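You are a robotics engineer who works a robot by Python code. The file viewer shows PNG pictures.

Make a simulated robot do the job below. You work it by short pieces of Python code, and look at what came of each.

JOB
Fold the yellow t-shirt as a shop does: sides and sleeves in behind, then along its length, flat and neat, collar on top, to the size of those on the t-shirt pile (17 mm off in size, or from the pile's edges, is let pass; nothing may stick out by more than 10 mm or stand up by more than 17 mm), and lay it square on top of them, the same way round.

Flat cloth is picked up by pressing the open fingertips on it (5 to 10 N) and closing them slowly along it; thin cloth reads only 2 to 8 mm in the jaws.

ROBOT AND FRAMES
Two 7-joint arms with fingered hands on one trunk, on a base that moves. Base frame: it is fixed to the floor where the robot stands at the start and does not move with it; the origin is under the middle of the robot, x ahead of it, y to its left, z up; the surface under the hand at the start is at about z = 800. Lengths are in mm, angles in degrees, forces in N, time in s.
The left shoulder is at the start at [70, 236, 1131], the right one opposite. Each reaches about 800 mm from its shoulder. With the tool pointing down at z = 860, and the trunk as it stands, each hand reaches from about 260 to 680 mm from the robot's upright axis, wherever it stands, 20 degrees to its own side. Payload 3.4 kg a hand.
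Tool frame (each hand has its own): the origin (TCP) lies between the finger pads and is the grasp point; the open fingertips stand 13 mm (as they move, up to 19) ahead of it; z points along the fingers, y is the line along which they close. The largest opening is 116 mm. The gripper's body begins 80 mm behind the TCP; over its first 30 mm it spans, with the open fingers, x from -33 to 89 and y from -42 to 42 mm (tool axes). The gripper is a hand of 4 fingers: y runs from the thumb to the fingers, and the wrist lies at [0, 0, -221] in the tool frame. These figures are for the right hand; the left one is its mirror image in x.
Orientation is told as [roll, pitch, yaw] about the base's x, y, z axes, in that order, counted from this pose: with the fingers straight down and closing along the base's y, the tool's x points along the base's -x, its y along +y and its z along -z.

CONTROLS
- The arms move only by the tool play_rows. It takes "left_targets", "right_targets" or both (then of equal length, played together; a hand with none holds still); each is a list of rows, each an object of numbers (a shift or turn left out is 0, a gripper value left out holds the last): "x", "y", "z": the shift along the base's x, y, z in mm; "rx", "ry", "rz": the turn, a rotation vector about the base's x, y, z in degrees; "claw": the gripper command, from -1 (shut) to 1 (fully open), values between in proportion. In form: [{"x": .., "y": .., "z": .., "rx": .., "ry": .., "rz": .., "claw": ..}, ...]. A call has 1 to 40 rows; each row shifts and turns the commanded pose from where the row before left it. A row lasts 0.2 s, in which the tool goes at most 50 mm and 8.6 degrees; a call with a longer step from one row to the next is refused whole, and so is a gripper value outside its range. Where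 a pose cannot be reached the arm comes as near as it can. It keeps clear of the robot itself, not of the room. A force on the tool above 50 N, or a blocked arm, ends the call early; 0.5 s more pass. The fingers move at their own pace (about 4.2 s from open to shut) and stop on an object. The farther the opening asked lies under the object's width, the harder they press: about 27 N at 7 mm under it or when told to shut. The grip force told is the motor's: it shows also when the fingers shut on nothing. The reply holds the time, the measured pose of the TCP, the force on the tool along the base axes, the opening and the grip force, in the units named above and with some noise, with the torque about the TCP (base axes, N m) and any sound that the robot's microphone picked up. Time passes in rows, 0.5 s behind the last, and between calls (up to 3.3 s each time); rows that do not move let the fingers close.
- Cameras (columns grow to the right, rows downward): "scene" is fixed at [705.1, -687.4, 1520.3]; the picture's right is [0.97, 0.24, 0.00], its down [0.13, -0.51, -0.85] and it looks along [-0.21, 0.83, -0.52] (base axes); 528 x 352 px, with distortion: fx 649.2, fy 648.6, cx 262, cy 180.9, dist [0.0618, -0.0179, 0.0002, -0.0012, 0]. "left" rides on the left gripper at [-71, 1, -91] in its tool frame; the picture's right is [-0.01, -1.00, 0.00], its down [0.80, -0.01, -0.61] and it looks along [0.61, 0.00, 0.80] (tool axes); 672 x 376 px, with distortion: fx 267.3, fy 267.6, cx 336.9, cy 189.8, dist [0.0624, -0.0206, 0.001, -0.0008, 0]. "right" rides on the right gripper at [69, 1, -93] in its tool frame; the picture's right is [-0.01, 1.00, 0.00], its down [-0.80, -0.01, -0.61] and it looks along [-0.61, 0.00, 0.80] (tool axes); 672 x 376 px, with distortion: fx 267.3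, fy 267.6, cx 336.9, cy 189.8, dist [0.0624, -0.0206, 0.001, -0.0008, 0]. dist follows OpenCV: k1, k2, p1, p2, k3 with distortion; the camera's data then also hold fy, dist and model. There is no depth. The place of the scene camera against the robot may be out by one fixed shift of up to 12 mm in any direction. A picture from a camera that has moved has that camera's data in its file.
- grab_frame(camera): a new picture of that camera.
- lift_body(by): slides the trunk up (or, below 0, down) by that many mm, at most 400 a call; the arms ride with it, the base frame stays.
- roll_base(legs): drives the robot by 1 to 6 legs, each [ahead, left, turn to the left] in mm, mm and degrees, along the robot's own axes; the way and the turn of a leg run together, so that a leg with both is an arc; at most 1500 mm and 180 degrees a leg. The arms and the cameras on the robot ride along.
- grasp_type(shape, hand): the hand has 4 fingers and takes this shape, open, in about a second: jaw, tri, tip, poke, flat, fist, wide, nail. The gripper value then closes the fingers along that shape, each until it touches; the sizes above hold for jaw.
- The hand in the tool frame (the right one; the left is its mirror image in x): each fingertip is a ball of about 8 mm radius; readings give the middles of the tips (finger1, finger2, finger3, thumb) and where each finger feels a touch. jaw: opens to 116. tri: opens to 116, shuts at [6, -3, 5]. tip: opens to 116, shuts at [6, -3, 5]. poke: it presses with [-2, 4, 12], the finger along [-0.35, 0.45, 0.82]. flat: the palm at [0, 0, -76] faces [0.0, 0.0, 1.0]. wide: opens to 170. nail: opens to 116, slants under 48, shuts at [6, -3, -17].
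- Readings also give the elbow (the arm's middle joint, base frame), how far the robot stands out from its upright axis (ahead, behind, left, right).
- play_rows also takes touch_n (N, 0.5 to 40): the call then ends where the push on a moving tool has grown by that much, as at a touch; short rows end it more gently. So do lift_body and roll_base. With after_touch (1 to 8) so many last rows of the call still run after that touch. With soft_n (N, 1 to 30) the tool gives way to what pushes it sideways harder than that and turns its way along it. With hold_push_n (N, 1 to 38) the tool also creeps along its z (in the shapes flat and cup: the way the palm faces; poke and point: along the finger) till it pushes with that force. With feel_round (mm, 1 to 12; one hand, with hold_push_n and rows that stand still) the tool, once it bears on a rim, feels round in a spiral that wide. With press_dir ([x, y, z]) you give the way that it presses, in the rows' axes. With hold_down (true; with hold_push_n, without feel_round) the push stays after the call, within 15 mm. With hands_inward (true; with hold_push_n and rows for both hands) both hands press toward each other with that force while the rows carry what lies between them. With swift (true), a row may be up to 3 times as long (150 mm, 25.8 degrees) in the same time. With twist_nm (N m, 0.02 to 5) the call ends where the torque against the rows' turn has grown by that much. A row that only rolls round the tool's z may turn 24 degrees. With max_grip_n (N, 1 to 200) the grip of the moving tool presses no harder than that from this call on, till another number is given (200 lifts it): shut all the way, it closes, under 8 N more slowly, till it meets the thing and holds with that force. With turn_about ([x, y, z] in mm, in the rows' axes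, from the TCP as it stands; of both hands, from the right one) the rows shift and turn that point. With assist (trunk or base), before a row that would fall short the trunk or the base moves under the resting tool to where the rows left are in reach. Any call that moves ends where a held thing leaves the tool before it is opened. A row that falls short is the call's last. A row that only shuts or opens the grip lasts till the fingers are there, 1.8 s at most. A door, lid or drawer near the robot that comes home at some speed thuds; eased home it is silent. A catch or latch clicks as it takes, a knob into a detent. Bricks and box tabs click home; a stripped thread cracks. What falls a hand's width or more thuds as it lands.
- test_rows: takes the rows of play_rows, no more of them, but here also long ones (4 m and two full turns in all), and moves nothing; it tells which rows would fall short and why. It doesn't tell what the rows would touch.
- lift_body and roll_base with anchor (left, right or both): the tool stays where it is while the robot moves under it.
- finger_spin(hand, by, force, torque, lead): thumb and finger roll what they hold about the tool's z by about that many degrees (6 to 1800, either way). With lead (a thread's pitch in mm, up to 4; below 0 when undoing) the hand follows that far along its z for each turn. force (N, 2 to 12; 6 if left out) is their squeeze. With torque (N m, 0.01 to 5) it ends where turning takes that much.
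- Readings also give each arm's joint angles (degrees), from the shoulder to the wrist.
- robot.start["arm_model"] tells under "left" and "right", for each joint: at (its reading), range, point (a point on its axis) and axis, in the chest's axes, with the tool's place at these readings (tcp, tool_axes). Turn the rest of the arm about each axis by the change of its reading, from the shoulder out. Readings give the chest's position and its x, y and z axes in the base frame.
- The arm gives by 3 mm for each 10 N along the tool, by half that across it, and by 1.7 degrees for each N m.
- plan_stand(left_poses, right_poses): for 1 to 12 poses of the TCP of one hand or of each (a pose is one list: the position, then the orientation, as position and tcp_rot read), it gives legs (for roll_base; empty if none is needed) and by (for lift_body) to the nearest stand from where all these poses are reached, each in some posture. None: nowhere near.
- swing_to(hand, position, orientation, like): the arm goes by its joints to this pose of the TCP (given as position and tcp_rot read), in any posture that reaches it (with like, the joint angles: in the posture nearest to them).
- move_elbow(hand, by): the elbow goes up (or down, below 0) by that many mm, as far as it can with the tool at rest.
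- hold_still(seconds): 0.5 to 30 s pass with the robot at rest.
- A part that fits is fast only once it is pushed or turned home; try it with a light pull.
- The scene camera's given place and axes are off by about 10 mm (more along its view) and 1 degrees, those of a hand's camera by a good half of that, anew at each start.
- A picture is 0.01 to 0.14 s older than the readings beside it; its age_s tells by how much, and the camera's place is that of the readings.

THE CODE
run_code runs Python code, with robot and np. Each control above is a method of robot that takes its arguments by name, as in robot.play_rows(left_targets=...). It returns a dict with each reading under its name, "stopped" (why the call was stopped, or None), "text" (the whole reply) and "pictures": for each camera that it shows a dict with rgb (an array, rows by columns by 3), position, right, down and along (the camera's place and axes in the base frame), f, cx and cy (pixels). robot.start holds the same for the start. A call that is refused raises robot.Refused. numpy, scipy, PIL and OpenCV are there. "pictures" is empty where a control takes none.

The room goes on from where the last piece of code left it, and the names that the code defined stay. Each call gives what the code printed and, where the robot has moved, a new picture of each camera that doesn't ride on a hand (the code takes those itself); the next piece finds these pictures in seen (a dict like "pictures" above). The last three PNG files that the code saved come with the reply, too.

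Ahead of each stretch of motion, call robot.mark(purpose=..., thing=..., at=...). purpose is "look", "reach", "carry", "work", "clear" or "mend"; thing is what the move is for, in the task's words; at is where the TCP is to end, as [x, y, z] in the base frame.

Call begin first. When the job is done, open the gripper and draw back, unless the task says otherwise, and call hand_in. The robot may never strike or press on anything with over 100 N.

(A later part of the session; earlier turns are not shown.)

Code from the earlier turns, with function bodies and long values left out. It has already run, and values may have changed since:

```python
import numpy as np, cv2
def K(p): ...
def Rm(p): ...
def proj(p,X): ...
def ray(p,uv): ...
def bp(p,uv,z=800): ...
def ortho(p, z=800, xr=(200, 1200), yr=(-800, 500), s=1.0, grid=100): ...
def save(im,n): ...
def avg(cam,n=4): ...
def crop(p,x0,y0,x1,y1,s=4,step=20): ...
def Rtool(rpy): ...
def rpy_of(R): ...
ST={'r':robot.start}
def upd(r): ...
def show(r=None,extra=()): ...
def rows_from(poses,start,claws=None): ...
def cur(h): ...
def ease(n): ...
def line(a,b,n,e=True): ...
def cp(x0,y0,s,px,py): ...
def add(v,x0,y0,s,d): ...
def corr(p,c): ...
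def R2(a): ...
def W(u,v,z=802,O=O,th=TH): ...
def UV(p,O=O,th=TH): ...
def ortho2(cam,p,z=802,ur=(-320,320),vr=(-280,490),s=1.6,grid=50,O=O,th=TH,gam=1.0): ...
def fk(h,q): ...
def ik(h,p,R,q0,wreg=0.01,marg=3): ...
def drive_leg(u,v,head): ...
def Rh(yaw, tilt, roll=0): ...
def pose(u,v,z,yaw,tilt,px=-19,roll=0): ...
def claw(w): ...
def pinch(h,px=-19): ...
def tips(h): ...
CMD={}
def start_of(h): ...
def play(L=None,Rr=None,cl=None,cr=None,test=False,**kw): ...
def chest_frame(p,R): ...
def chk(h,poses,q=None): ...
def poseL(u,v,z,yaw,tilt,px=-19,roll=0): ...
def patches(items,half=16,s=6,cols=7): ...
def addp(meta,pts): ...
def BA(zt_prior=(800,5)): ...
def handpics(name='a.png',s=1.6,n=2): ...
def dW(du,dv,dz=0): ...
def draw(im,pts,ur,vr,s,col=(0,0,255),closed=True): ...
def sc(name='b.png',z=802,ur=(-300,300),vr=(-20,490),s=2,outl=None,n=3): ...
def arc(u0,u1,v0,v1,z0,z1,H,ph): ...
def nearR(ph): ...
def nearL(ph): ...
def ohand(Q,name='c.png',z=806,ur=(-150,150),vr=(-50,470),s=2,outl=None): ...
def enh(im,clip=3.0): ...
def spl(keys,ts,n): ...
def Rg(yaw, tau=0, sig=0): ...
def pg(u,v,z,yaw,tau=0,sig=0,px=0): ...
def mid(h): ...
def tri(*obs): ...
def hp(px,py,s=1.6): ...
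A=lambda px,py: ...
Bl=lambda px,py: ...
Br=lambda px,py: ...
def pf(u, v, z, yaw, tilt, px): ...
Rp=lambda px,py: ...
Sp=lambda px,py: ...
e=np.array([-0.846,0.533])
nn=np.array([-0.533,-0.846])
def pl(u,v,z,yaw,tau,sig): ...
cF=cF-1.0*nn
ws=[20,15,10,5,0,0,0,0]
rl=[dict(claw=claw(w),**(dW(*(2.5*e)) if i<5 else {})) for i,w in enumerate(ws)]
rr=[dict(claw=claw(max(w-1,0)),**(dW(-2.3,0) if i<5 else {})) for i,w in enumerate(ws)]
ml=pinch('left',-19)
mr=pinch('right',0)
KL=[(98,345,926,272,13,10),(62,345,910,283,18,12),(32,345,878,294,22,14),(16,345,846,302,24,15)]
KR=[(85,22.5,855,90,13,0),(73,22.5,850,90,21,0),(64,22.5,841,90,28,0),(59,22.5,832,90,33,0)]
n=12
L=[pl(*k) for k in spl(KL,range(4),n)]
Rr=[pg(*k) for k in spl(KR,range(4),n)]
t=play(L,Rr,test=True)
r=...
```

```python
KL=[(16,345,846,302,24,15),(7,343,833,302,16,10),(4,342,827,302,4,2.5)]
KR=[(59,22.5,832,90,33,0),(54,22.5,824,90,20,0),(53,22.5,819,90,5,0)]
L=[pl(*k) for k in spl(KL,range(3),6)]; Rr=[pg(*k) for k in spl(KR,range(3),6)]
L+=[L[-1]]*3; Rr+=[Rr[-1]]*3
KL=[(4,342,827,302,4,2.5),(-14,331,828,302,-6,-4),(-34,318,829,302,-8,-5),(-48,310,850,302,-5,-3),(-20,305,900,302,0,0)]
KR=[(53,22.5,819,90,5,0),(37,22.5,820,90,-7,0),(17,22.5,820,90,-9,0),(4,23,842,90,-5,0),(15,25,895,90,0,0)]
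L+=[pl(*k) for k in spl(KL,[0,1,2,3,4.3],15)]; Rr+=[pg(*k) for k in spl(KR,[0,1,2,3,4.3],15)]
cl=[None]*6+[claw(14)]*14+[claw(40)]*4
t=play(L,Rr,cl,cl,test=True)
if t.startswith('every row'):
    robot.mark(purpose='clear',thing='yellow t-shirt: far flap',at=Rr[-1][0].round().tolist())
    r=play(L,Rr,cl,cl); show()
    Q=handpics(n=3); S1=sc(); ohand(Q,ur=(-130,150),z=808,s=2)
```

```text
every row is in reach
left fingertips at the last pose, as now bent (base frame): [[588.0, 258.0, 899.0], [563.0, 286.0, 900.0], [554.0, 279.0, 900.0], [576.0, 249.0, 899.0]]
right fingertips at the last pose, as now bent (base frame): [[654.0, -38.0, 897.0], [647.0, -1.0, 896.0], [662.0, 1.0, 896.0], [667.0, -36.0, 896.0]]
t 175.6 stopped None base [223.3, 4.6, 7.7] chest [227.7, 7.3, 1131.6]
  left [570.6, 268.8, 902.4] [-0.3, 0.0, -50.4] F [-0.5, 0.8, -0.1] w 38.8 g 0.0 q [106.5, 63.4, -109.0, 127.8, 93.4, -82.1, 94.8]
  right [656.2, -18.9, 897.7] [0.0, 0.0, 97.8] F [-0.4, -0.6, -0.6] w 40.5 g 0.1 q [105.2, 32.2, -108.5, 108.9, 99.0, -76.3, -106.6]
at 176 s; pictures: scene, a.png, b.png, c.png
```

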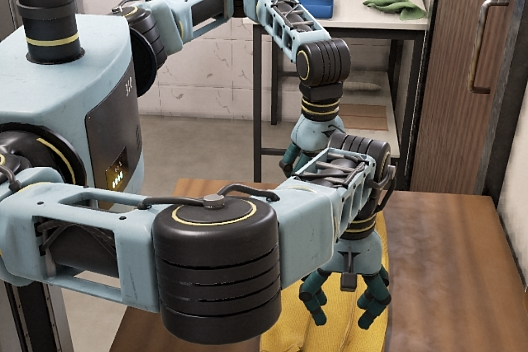

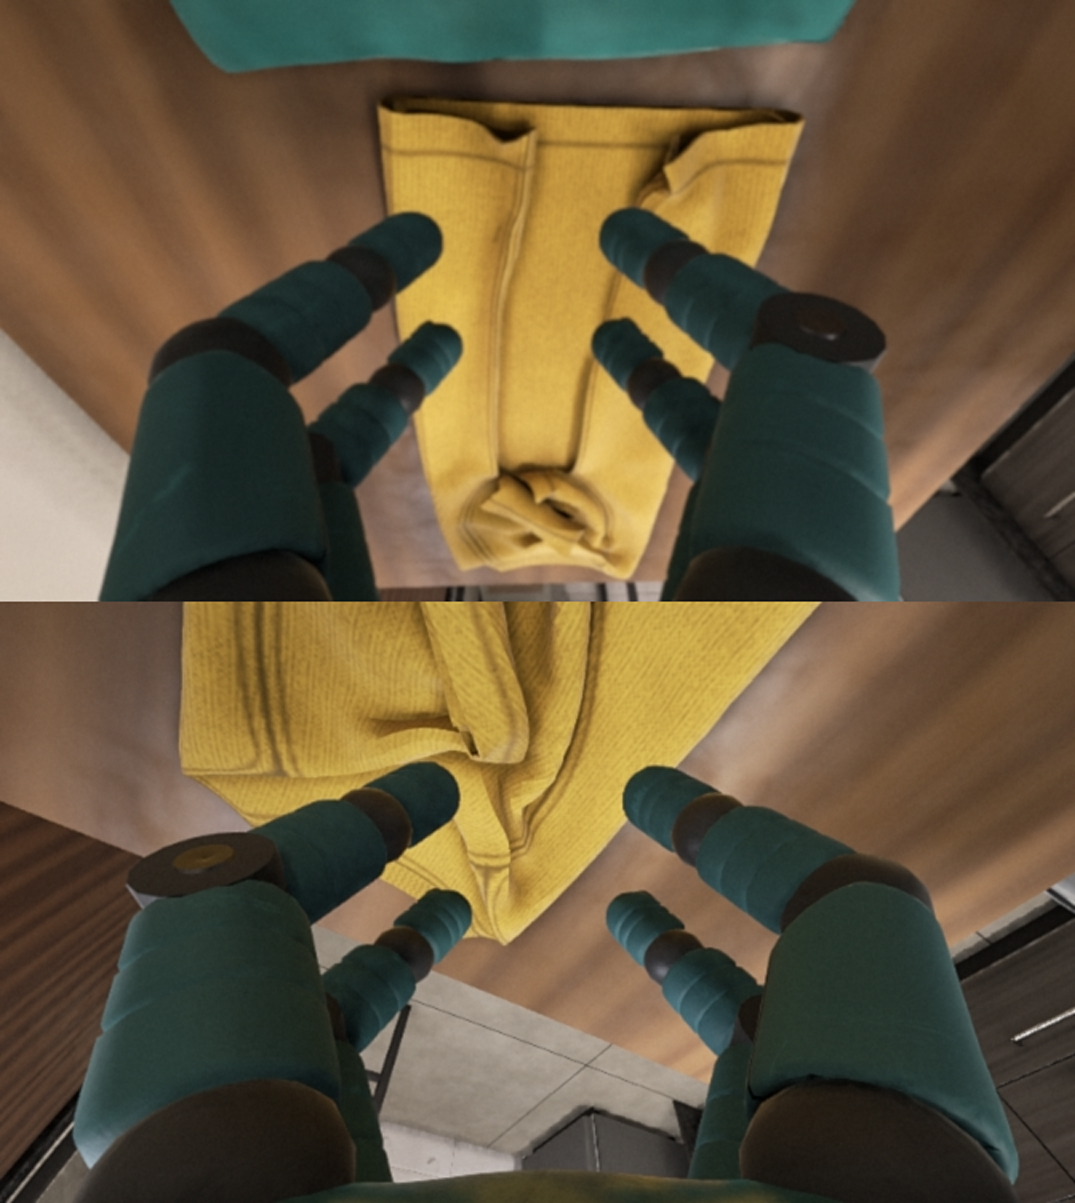

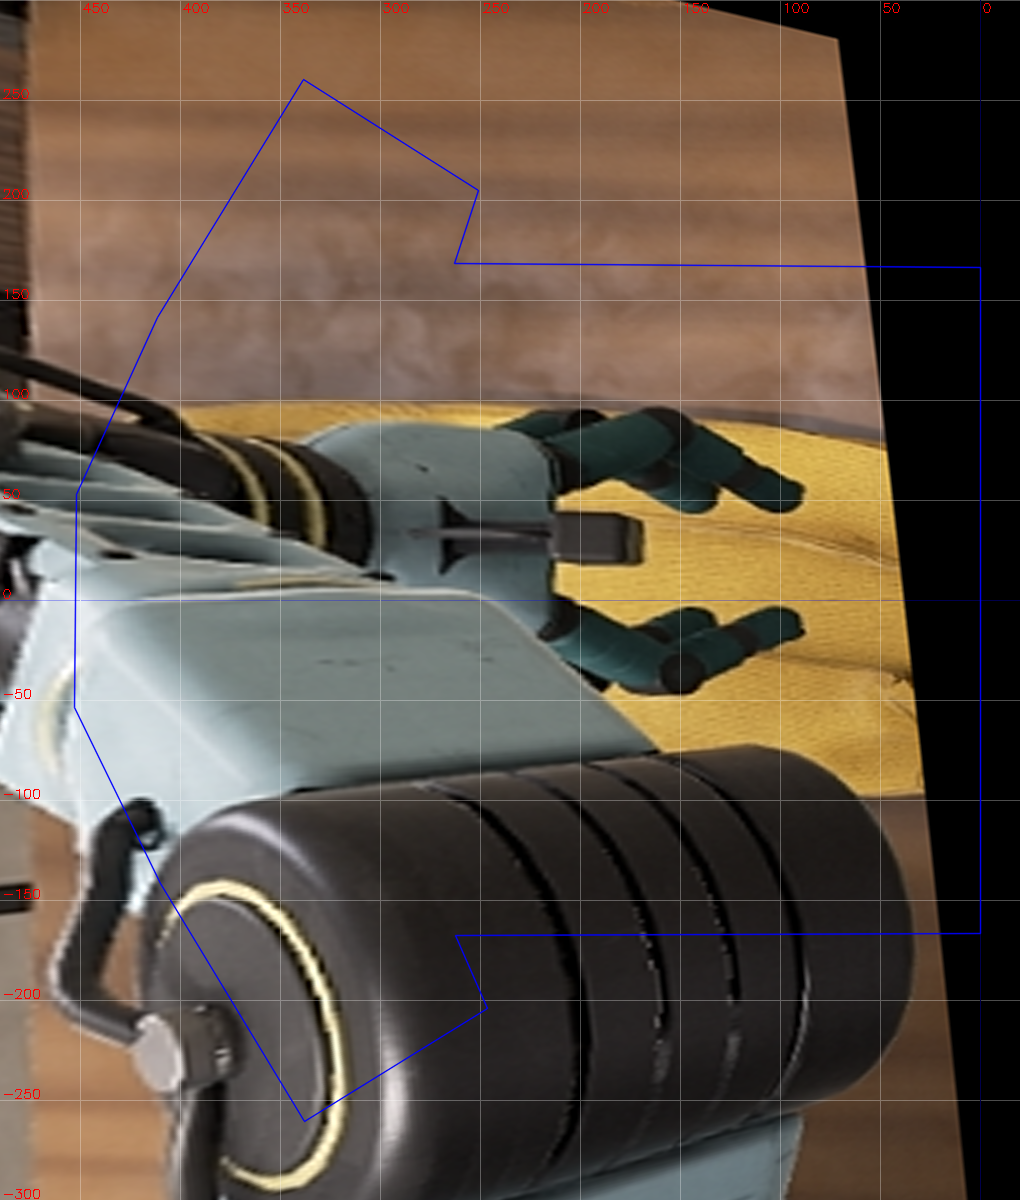

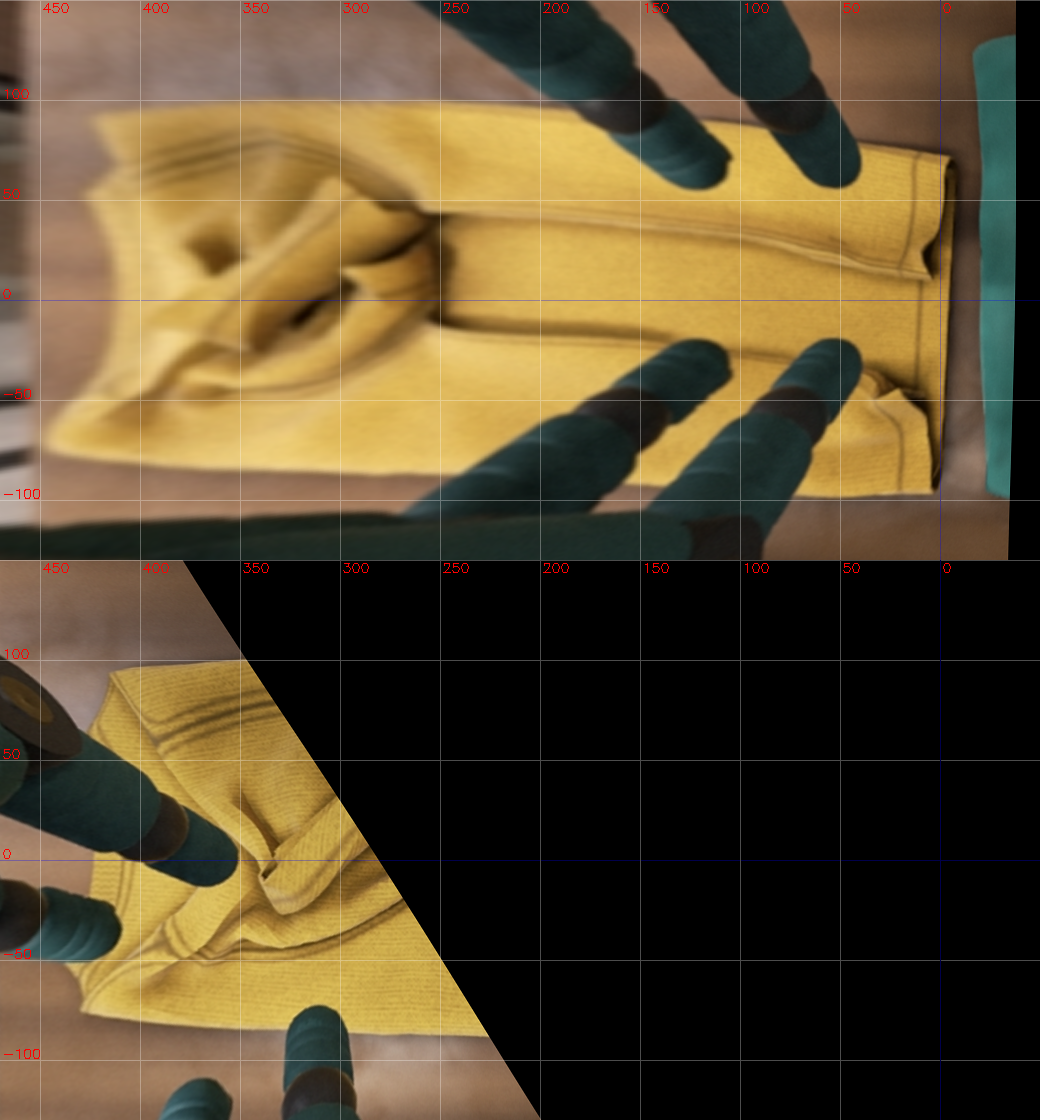

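```python
QG=Q
hl=pg(15,298,872,226,px=-19)
hr=pg(62,60,915,0,-15,0,px=-19)
n=15
L=line(start_of('left'),hl,n); Rr=line(start_of('right'),hr,n)
cl=[claw(42)]*n; cr=[claw(26)]*n
t=play(L,Rr,cl,cr,test=True)
if t.startswith('every row'):
    robot.mark(purpose='work',thing='yellow t-shirt: press the far sleeve flat',at=hl[0].round().tolist())
    r=play(L,Rr,cl,cr); show(); print(tips('left').round())
    Q=handpics(n=4); S1=sc(z=810,ur=(-150,150),s=2.4); ohand(Q,ur=(-130,150),z=815,s=2)
```

```text
every row is in reach
left fingertips at the last pose, as now bent (base frame): [[641.0, 235.0, 869.0], [664.0, 266.0, 869.0], [619.0, 299.0, 869.0], [596.0, 268.0, 869.0]]
right fingertips at the last pose, as now bent (base frame): [[658.0, 45.0, 924.0], [695.0, 50.0, 913.0], [703.0, -6.0, 914.0], [667.0, -11.0, 924.0]]
t 179.2 stopped None base [223.3, 4.6, 7.7] chest [228.2, 7.6, 1132.2]
  left [629.6, 267.1, 874.0] [-0.4, -0.2, -126.3] F [-0.2, 0.8, -0.7] w 41.1 g 0.1 q [100.1, 53.7, -108.0, 112.9, 91.9, -78.9, 14.0]
  right [681.7, 19.8, 922.5] [-0.2, 15.2, 7.7] F [1.1, -0.2, -1.2] w 26.4 g 0.1 q [106.0, 16.8, -111.0, 80.6, 121.0, -85.2, -33.1]
[[ 35. 279. 869.]
 [ 61. 306. 869.]
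 [ 19. 346. 869.]
 [ -7. 320. 869.]]
at 179 s; pictures: scene, a.png, b.png, c.png
```

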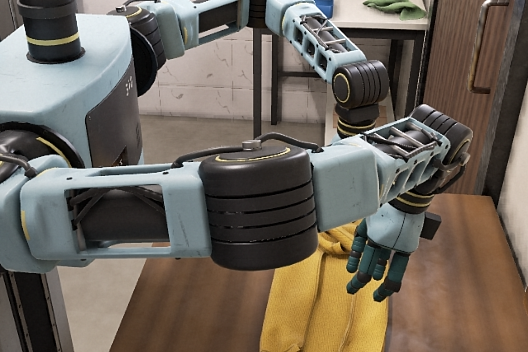

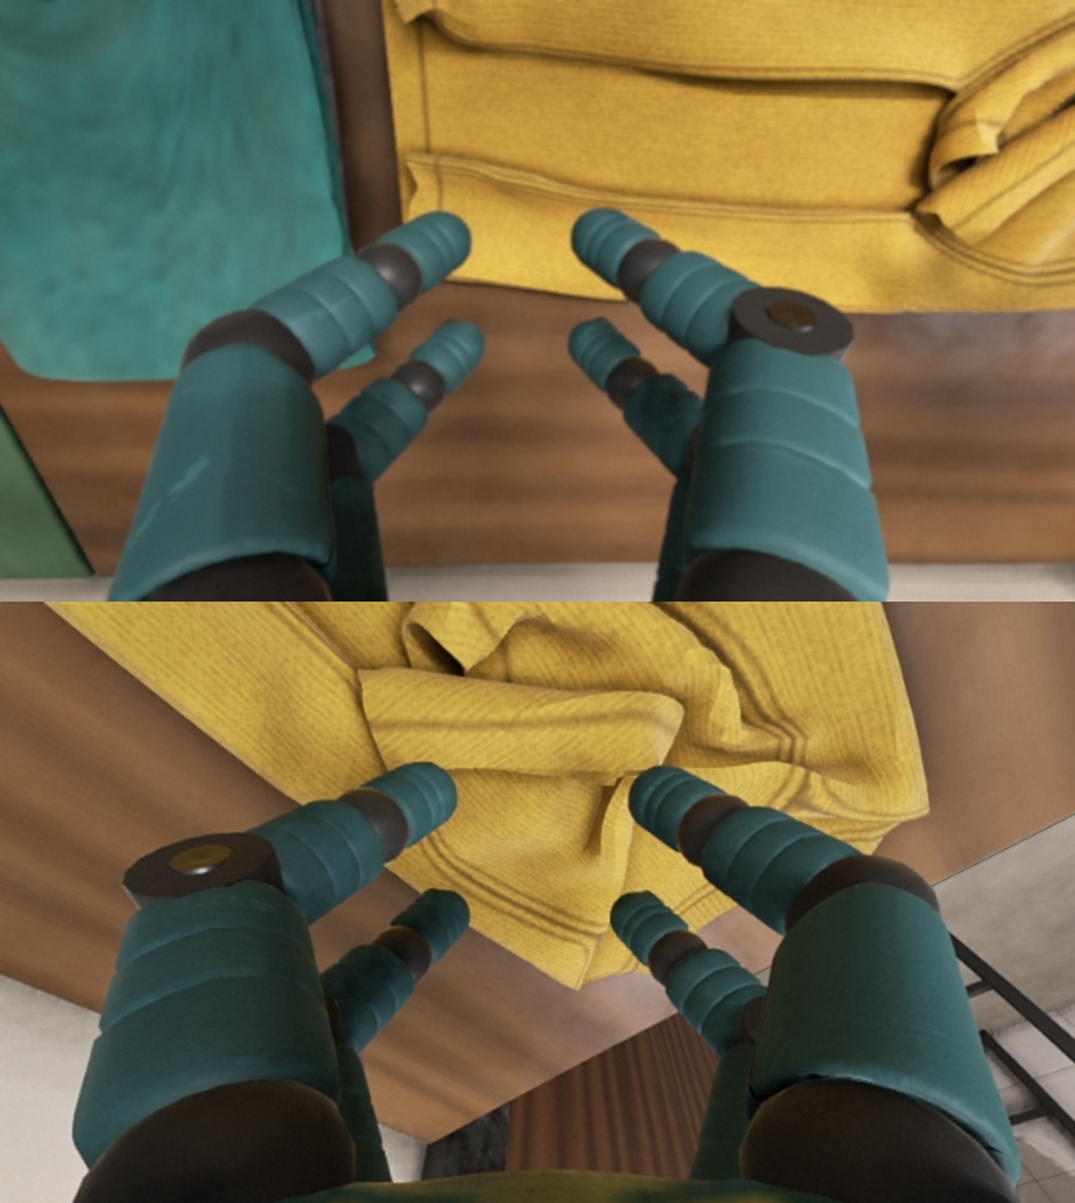

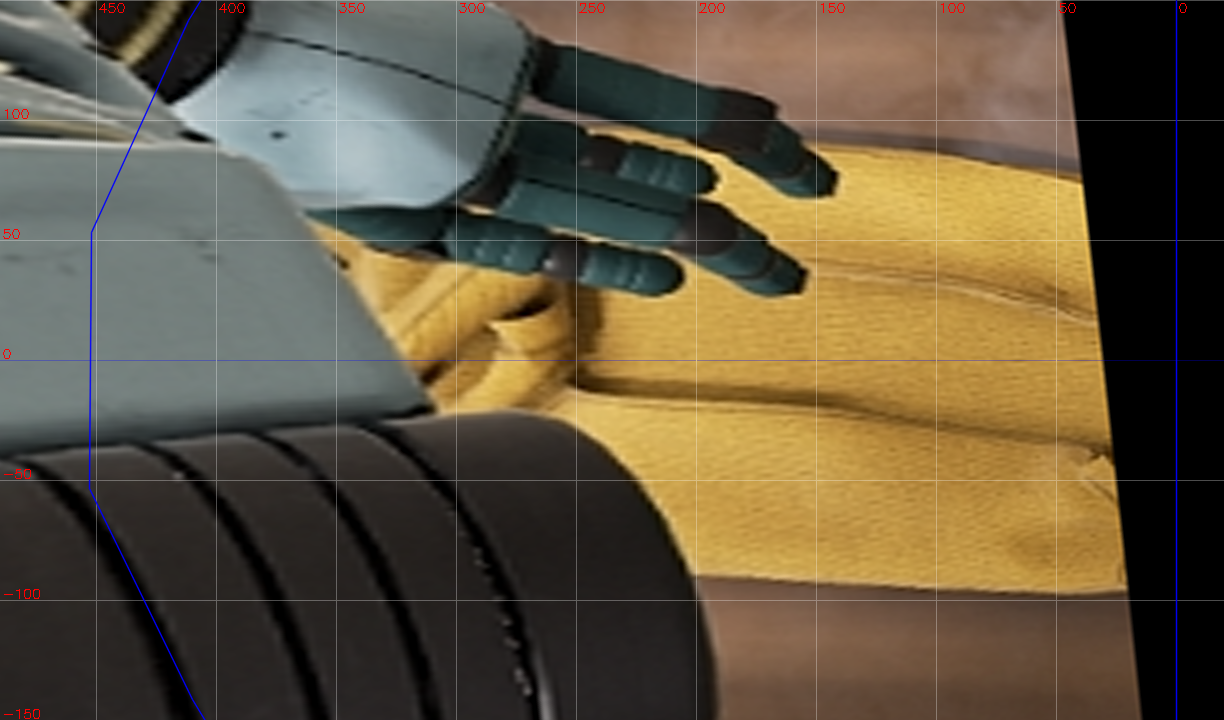

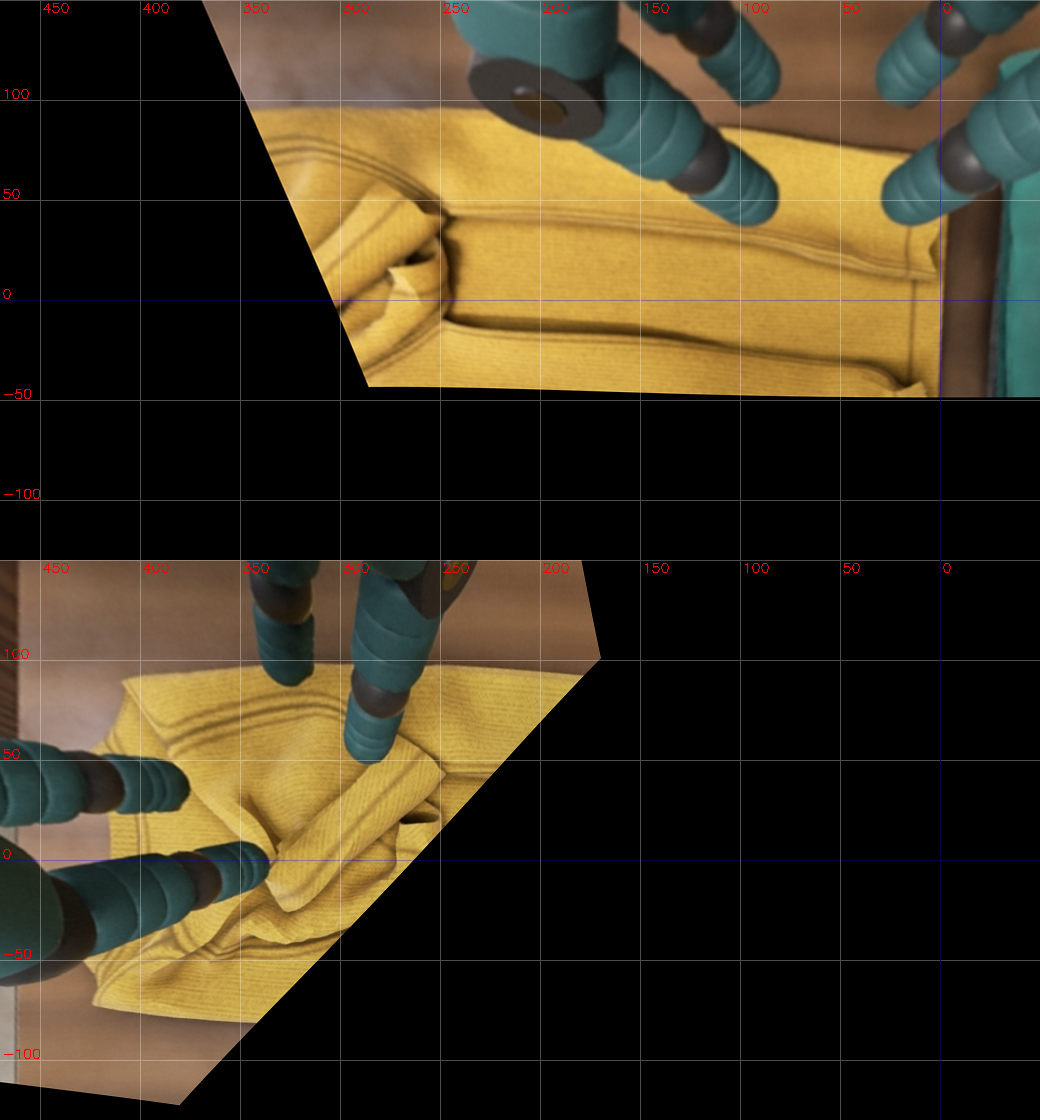

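```python
show()
Q=handpics(name='a.png')
sc(name='b.png')
```

```text
t 179.2 stopped None base [223.3, 4.6, 7.7] chest [228.2, 7.6, 1132.2]
  left [629.6, 267.1, 874.0] [-0.4, -0.2, -126.3] F [-0.2, 0.8, -0.7] w 41.1 g 0.1 q [100.1, 53.7, -108.0, 112.9, 91.9, -78.9, 14.0]
  right [681.7, 19.8, 922.5] [-0.2, 15.2, 7.7] F [1.1, -0.2, -1.2] w 26.4 g 0.1 q [106.0, 16.8, -111.0, 80.6, 121.0, -85.2, -33.1]
at 179 s; pictures: a.png, b.png
```

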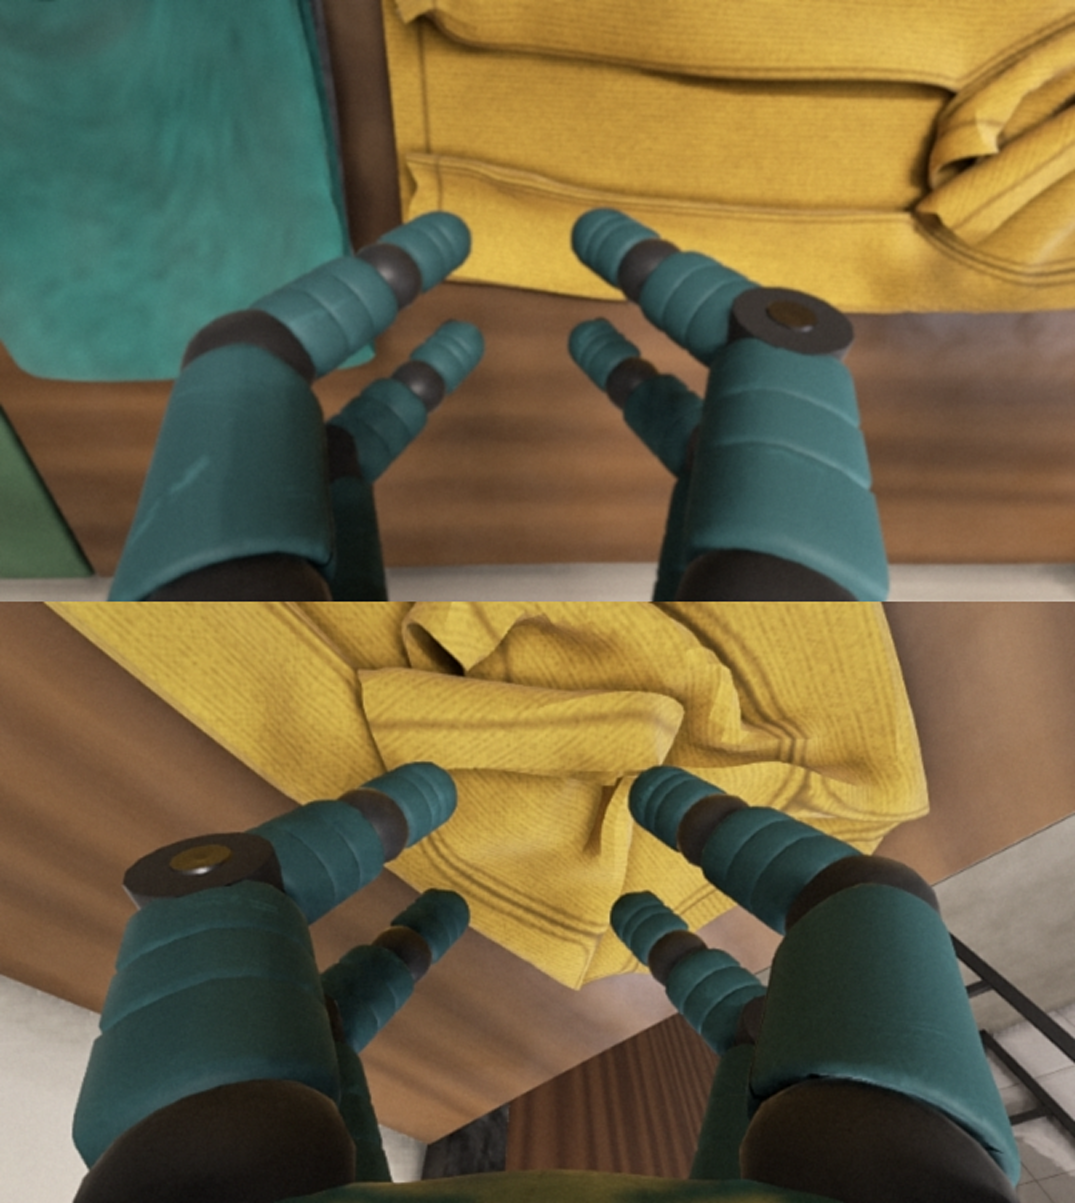

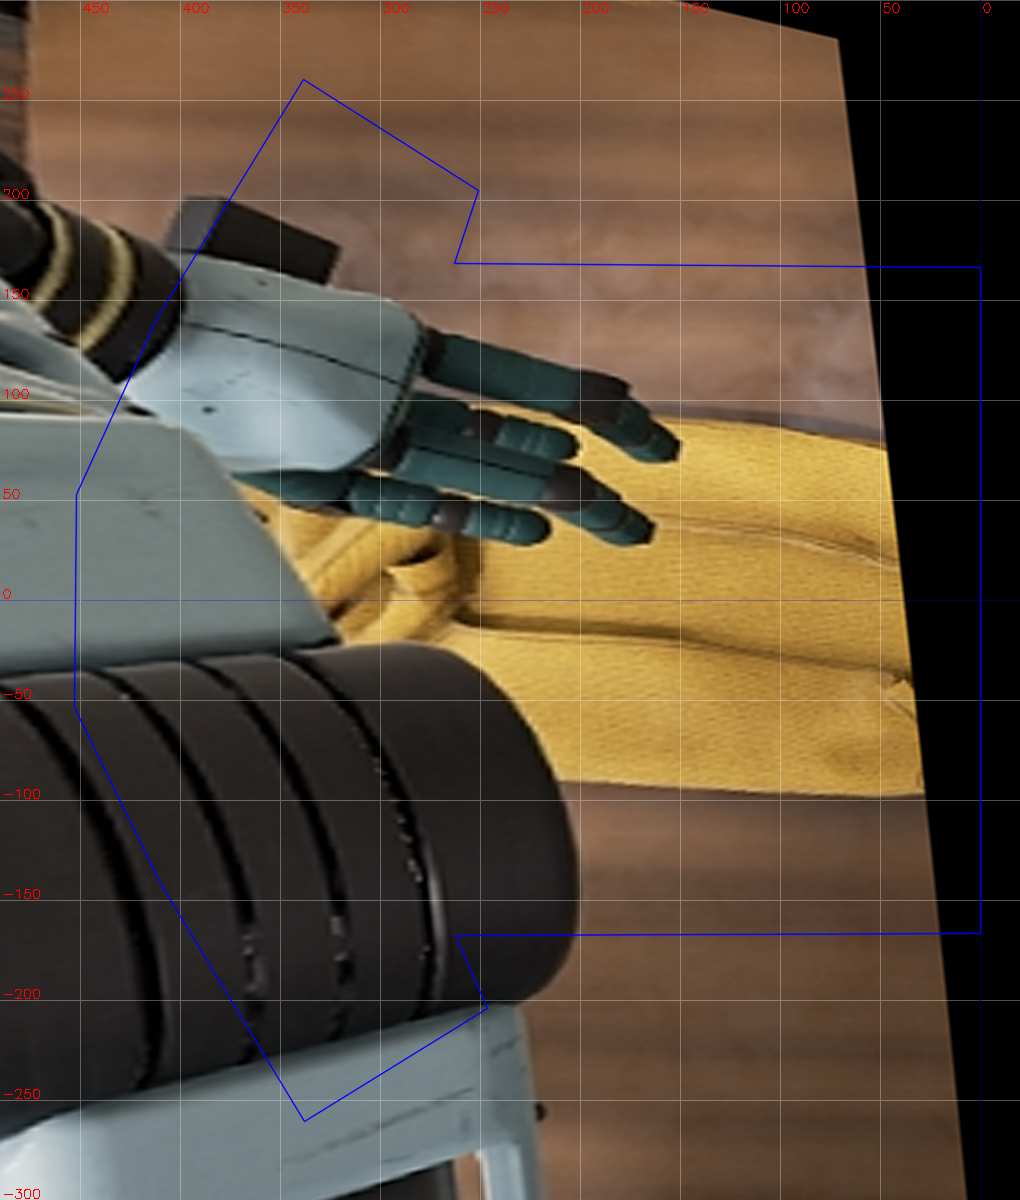

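```python
print(tips('left').round(0))
robot.mark(purpose='work',thing='far sleeve of the yellow t-shirt (pat flat)',at=W(15,298,815).tolist())
a=start_of('left'); b=pg(15,298,822,226,0,0,-19)
r=play(L=line(a,b,3))
r=upd(robot.play_rows(left_targets=[{}]*6,hold_push_n=5,press_dir=[0,0,-1])); CMD.clear()
show(); print(tips('left').round(0))
a=cur('left'); b=pg(15,298,880,226,0,0,-19)
r=play(L=line(a,b,3))
show()
Q=handpics(name='a.png')
```

```text
[[ 35. 279. 869.]
 [ 61. 306. 869.]
 [ 19. 346. 869.]
 [ -7. 320. 869.]]
t 181.9 stopped None base [223.3, 4.6, 7.7] chest [227.9, 7.3, 1131.1]
  left [629.9, 267.1, 821.6] [-0.4, -0.2, -126.3] F [-0.4, 0.7, 4.7] w 42.2 g 0.0 q [95.9, 51.6, -112.5, 110.5, 87.3, -72.2, 14.5]
  right [681.7, 19.5, 922.3] [-0.1, 15.1, 7.9] F [1.1, -0.2, -0.8] w 26.4 g 0.1 q [106.1, 16.8, -110.9, 80.6, 121.0, -85.3, -33.2]
[[ 35. 279. 816.]
 [ 61. 306. 816.]
 [ 20. 346. 817.]
 [ -6. 320. 817.]]
t 183.0 stopped None base [223.3, 4.6, 7.7] chest [228.2, 7.5, 1131.1]
  left [631.0, 266.6, 883.6] [0.0, 0.1, -126.4] F [0.6, 0.4, -0.5] w 41.5 g 0.1 q [101.4, 53.8, -107.5, 113.2, 92.7, -79.8, 14.0]
  right [681.9, 19.6, 922.2] [-0.1, 15.1, 7.8] F [1.2, -0.2, -0.7] w 26.4 g 0.0 q [106.1, 16.8, -110.9, 80.6, 121.0, -85.3, -33.2]
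at 183 s; pictures: scene, a.png
```

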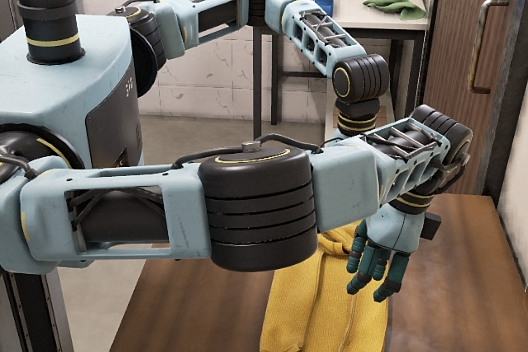

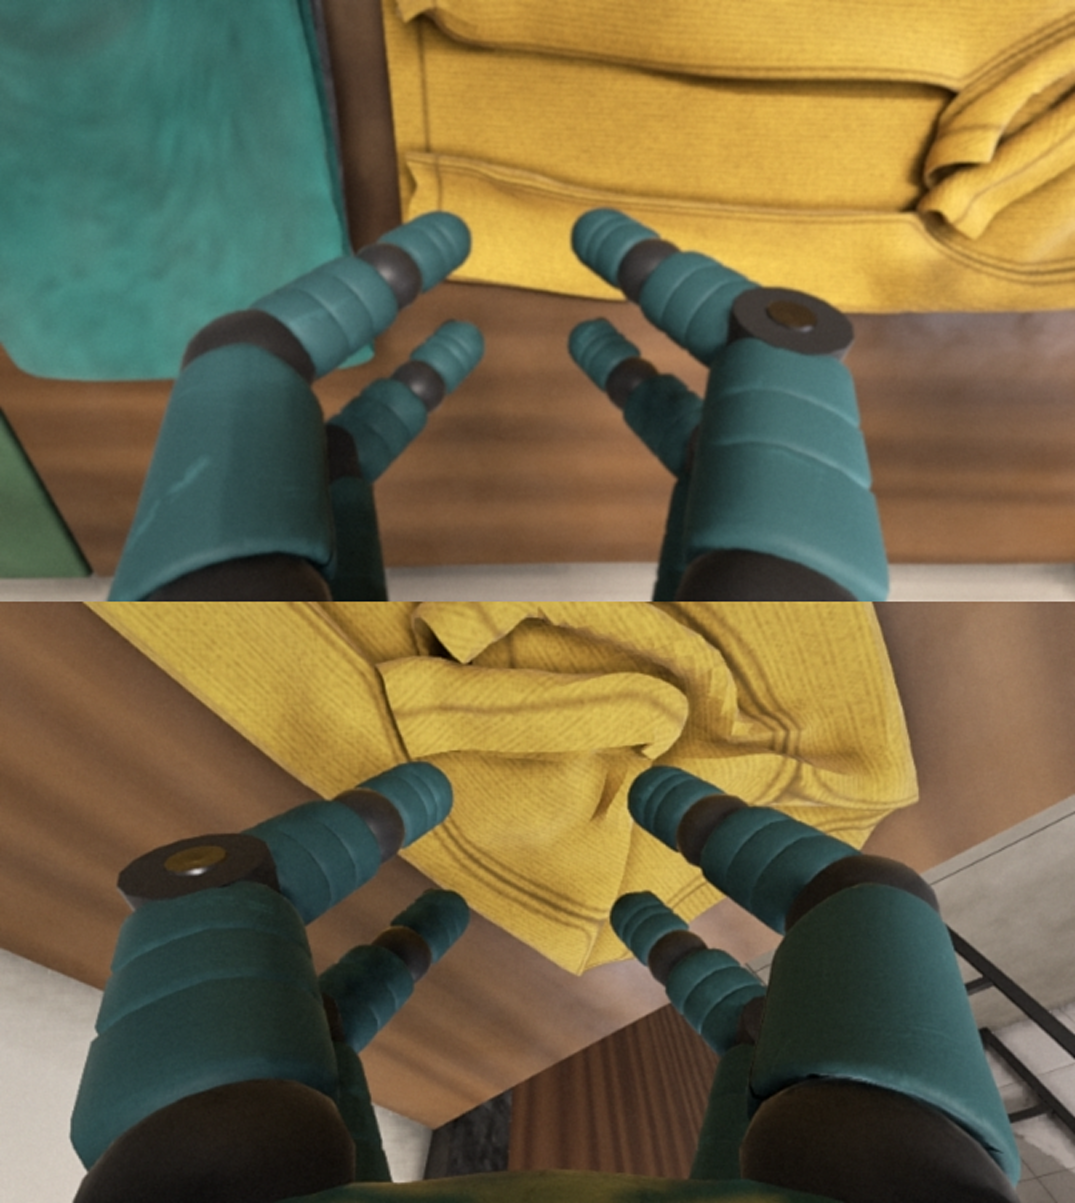

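```python
Q=handpics(name='a.png',n=4)
ohand(Q,name='c.png',z=808,ur=(-130,130),vr=(180,490),s=3)
p=avg('scene',4)
save(crop(p,0,200,264,352,4,20) if False else cv2.resize(enh(p['rgb'][180:352,0:264],2),None,fx=4,fy=4,interpolation=cv2.INTER_CUBIC),'b.png')
print(ST['r']['text'])
```

```text
time_s: 183.0
left_position: [631.0, 266.6, 883.6]
left_tcp_rot: [0.0, 0.1, -126.4]
left_contact_force: [0.6, 0.4, -0.5]
left_moment: [-0.06, 0.1, -0.01]
left_gripper_width: 41.5
left_finger_force: 0.1
left_shape: jaw
left_fingertips: [[-19.3, 30.6, 4.4], [18.8, 28.9, 5.0], [18.7, -29.2, 4.9], [-18.5, -29.2, 5.3]]
left_joint angles: [101.4, 53.8, -107.5, 113.2, 92.7, -79.8, 14.0]
left_elbow: [415.0, 477.0, 1159.0]
right_position: [681.9, 19.6, 922.2]
right_tcp_rot: [-0.1, 15.1, 7.8]
right_contact_force: [1.2, -0.2, -0.7]
right_moment: [0.0, 0.22, -0.03]
right_gripper_width: 26.4
right_finger_force: 0.0
right_shape: jaw
right_fingertips: [[19.0, 20.2, 3.7], [-18.8, 20.8, 4.0], [-19.3, -20.9, 4.7], [18.9, -21.4, 3.9]]
right_joint angles: [106.1, 16.8, -110.9, 80.6, 121.0, -85.3, -33.2]
right_elbow: [593.0, -236.0, 1196.0]
left joints allow a turn about the tool's z of: [180.0, -160.0]
trunk travel left (down, up): [-638.0, 302.0]
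robot x, y, heading: [223.3, 4.6, 7.7]
stands out: [570.0, 260.0, 510.0, 360.0]
chest position: [228.2, 7.5, 1131.1]
chest axes: [[0.9909, 0.1346, -0.003], [-0.1346, 0.9909, -0.0007], [0.0029, 0.0011, 1.0]]
at 183 s; pictures: a.png, c.png, b.png
```

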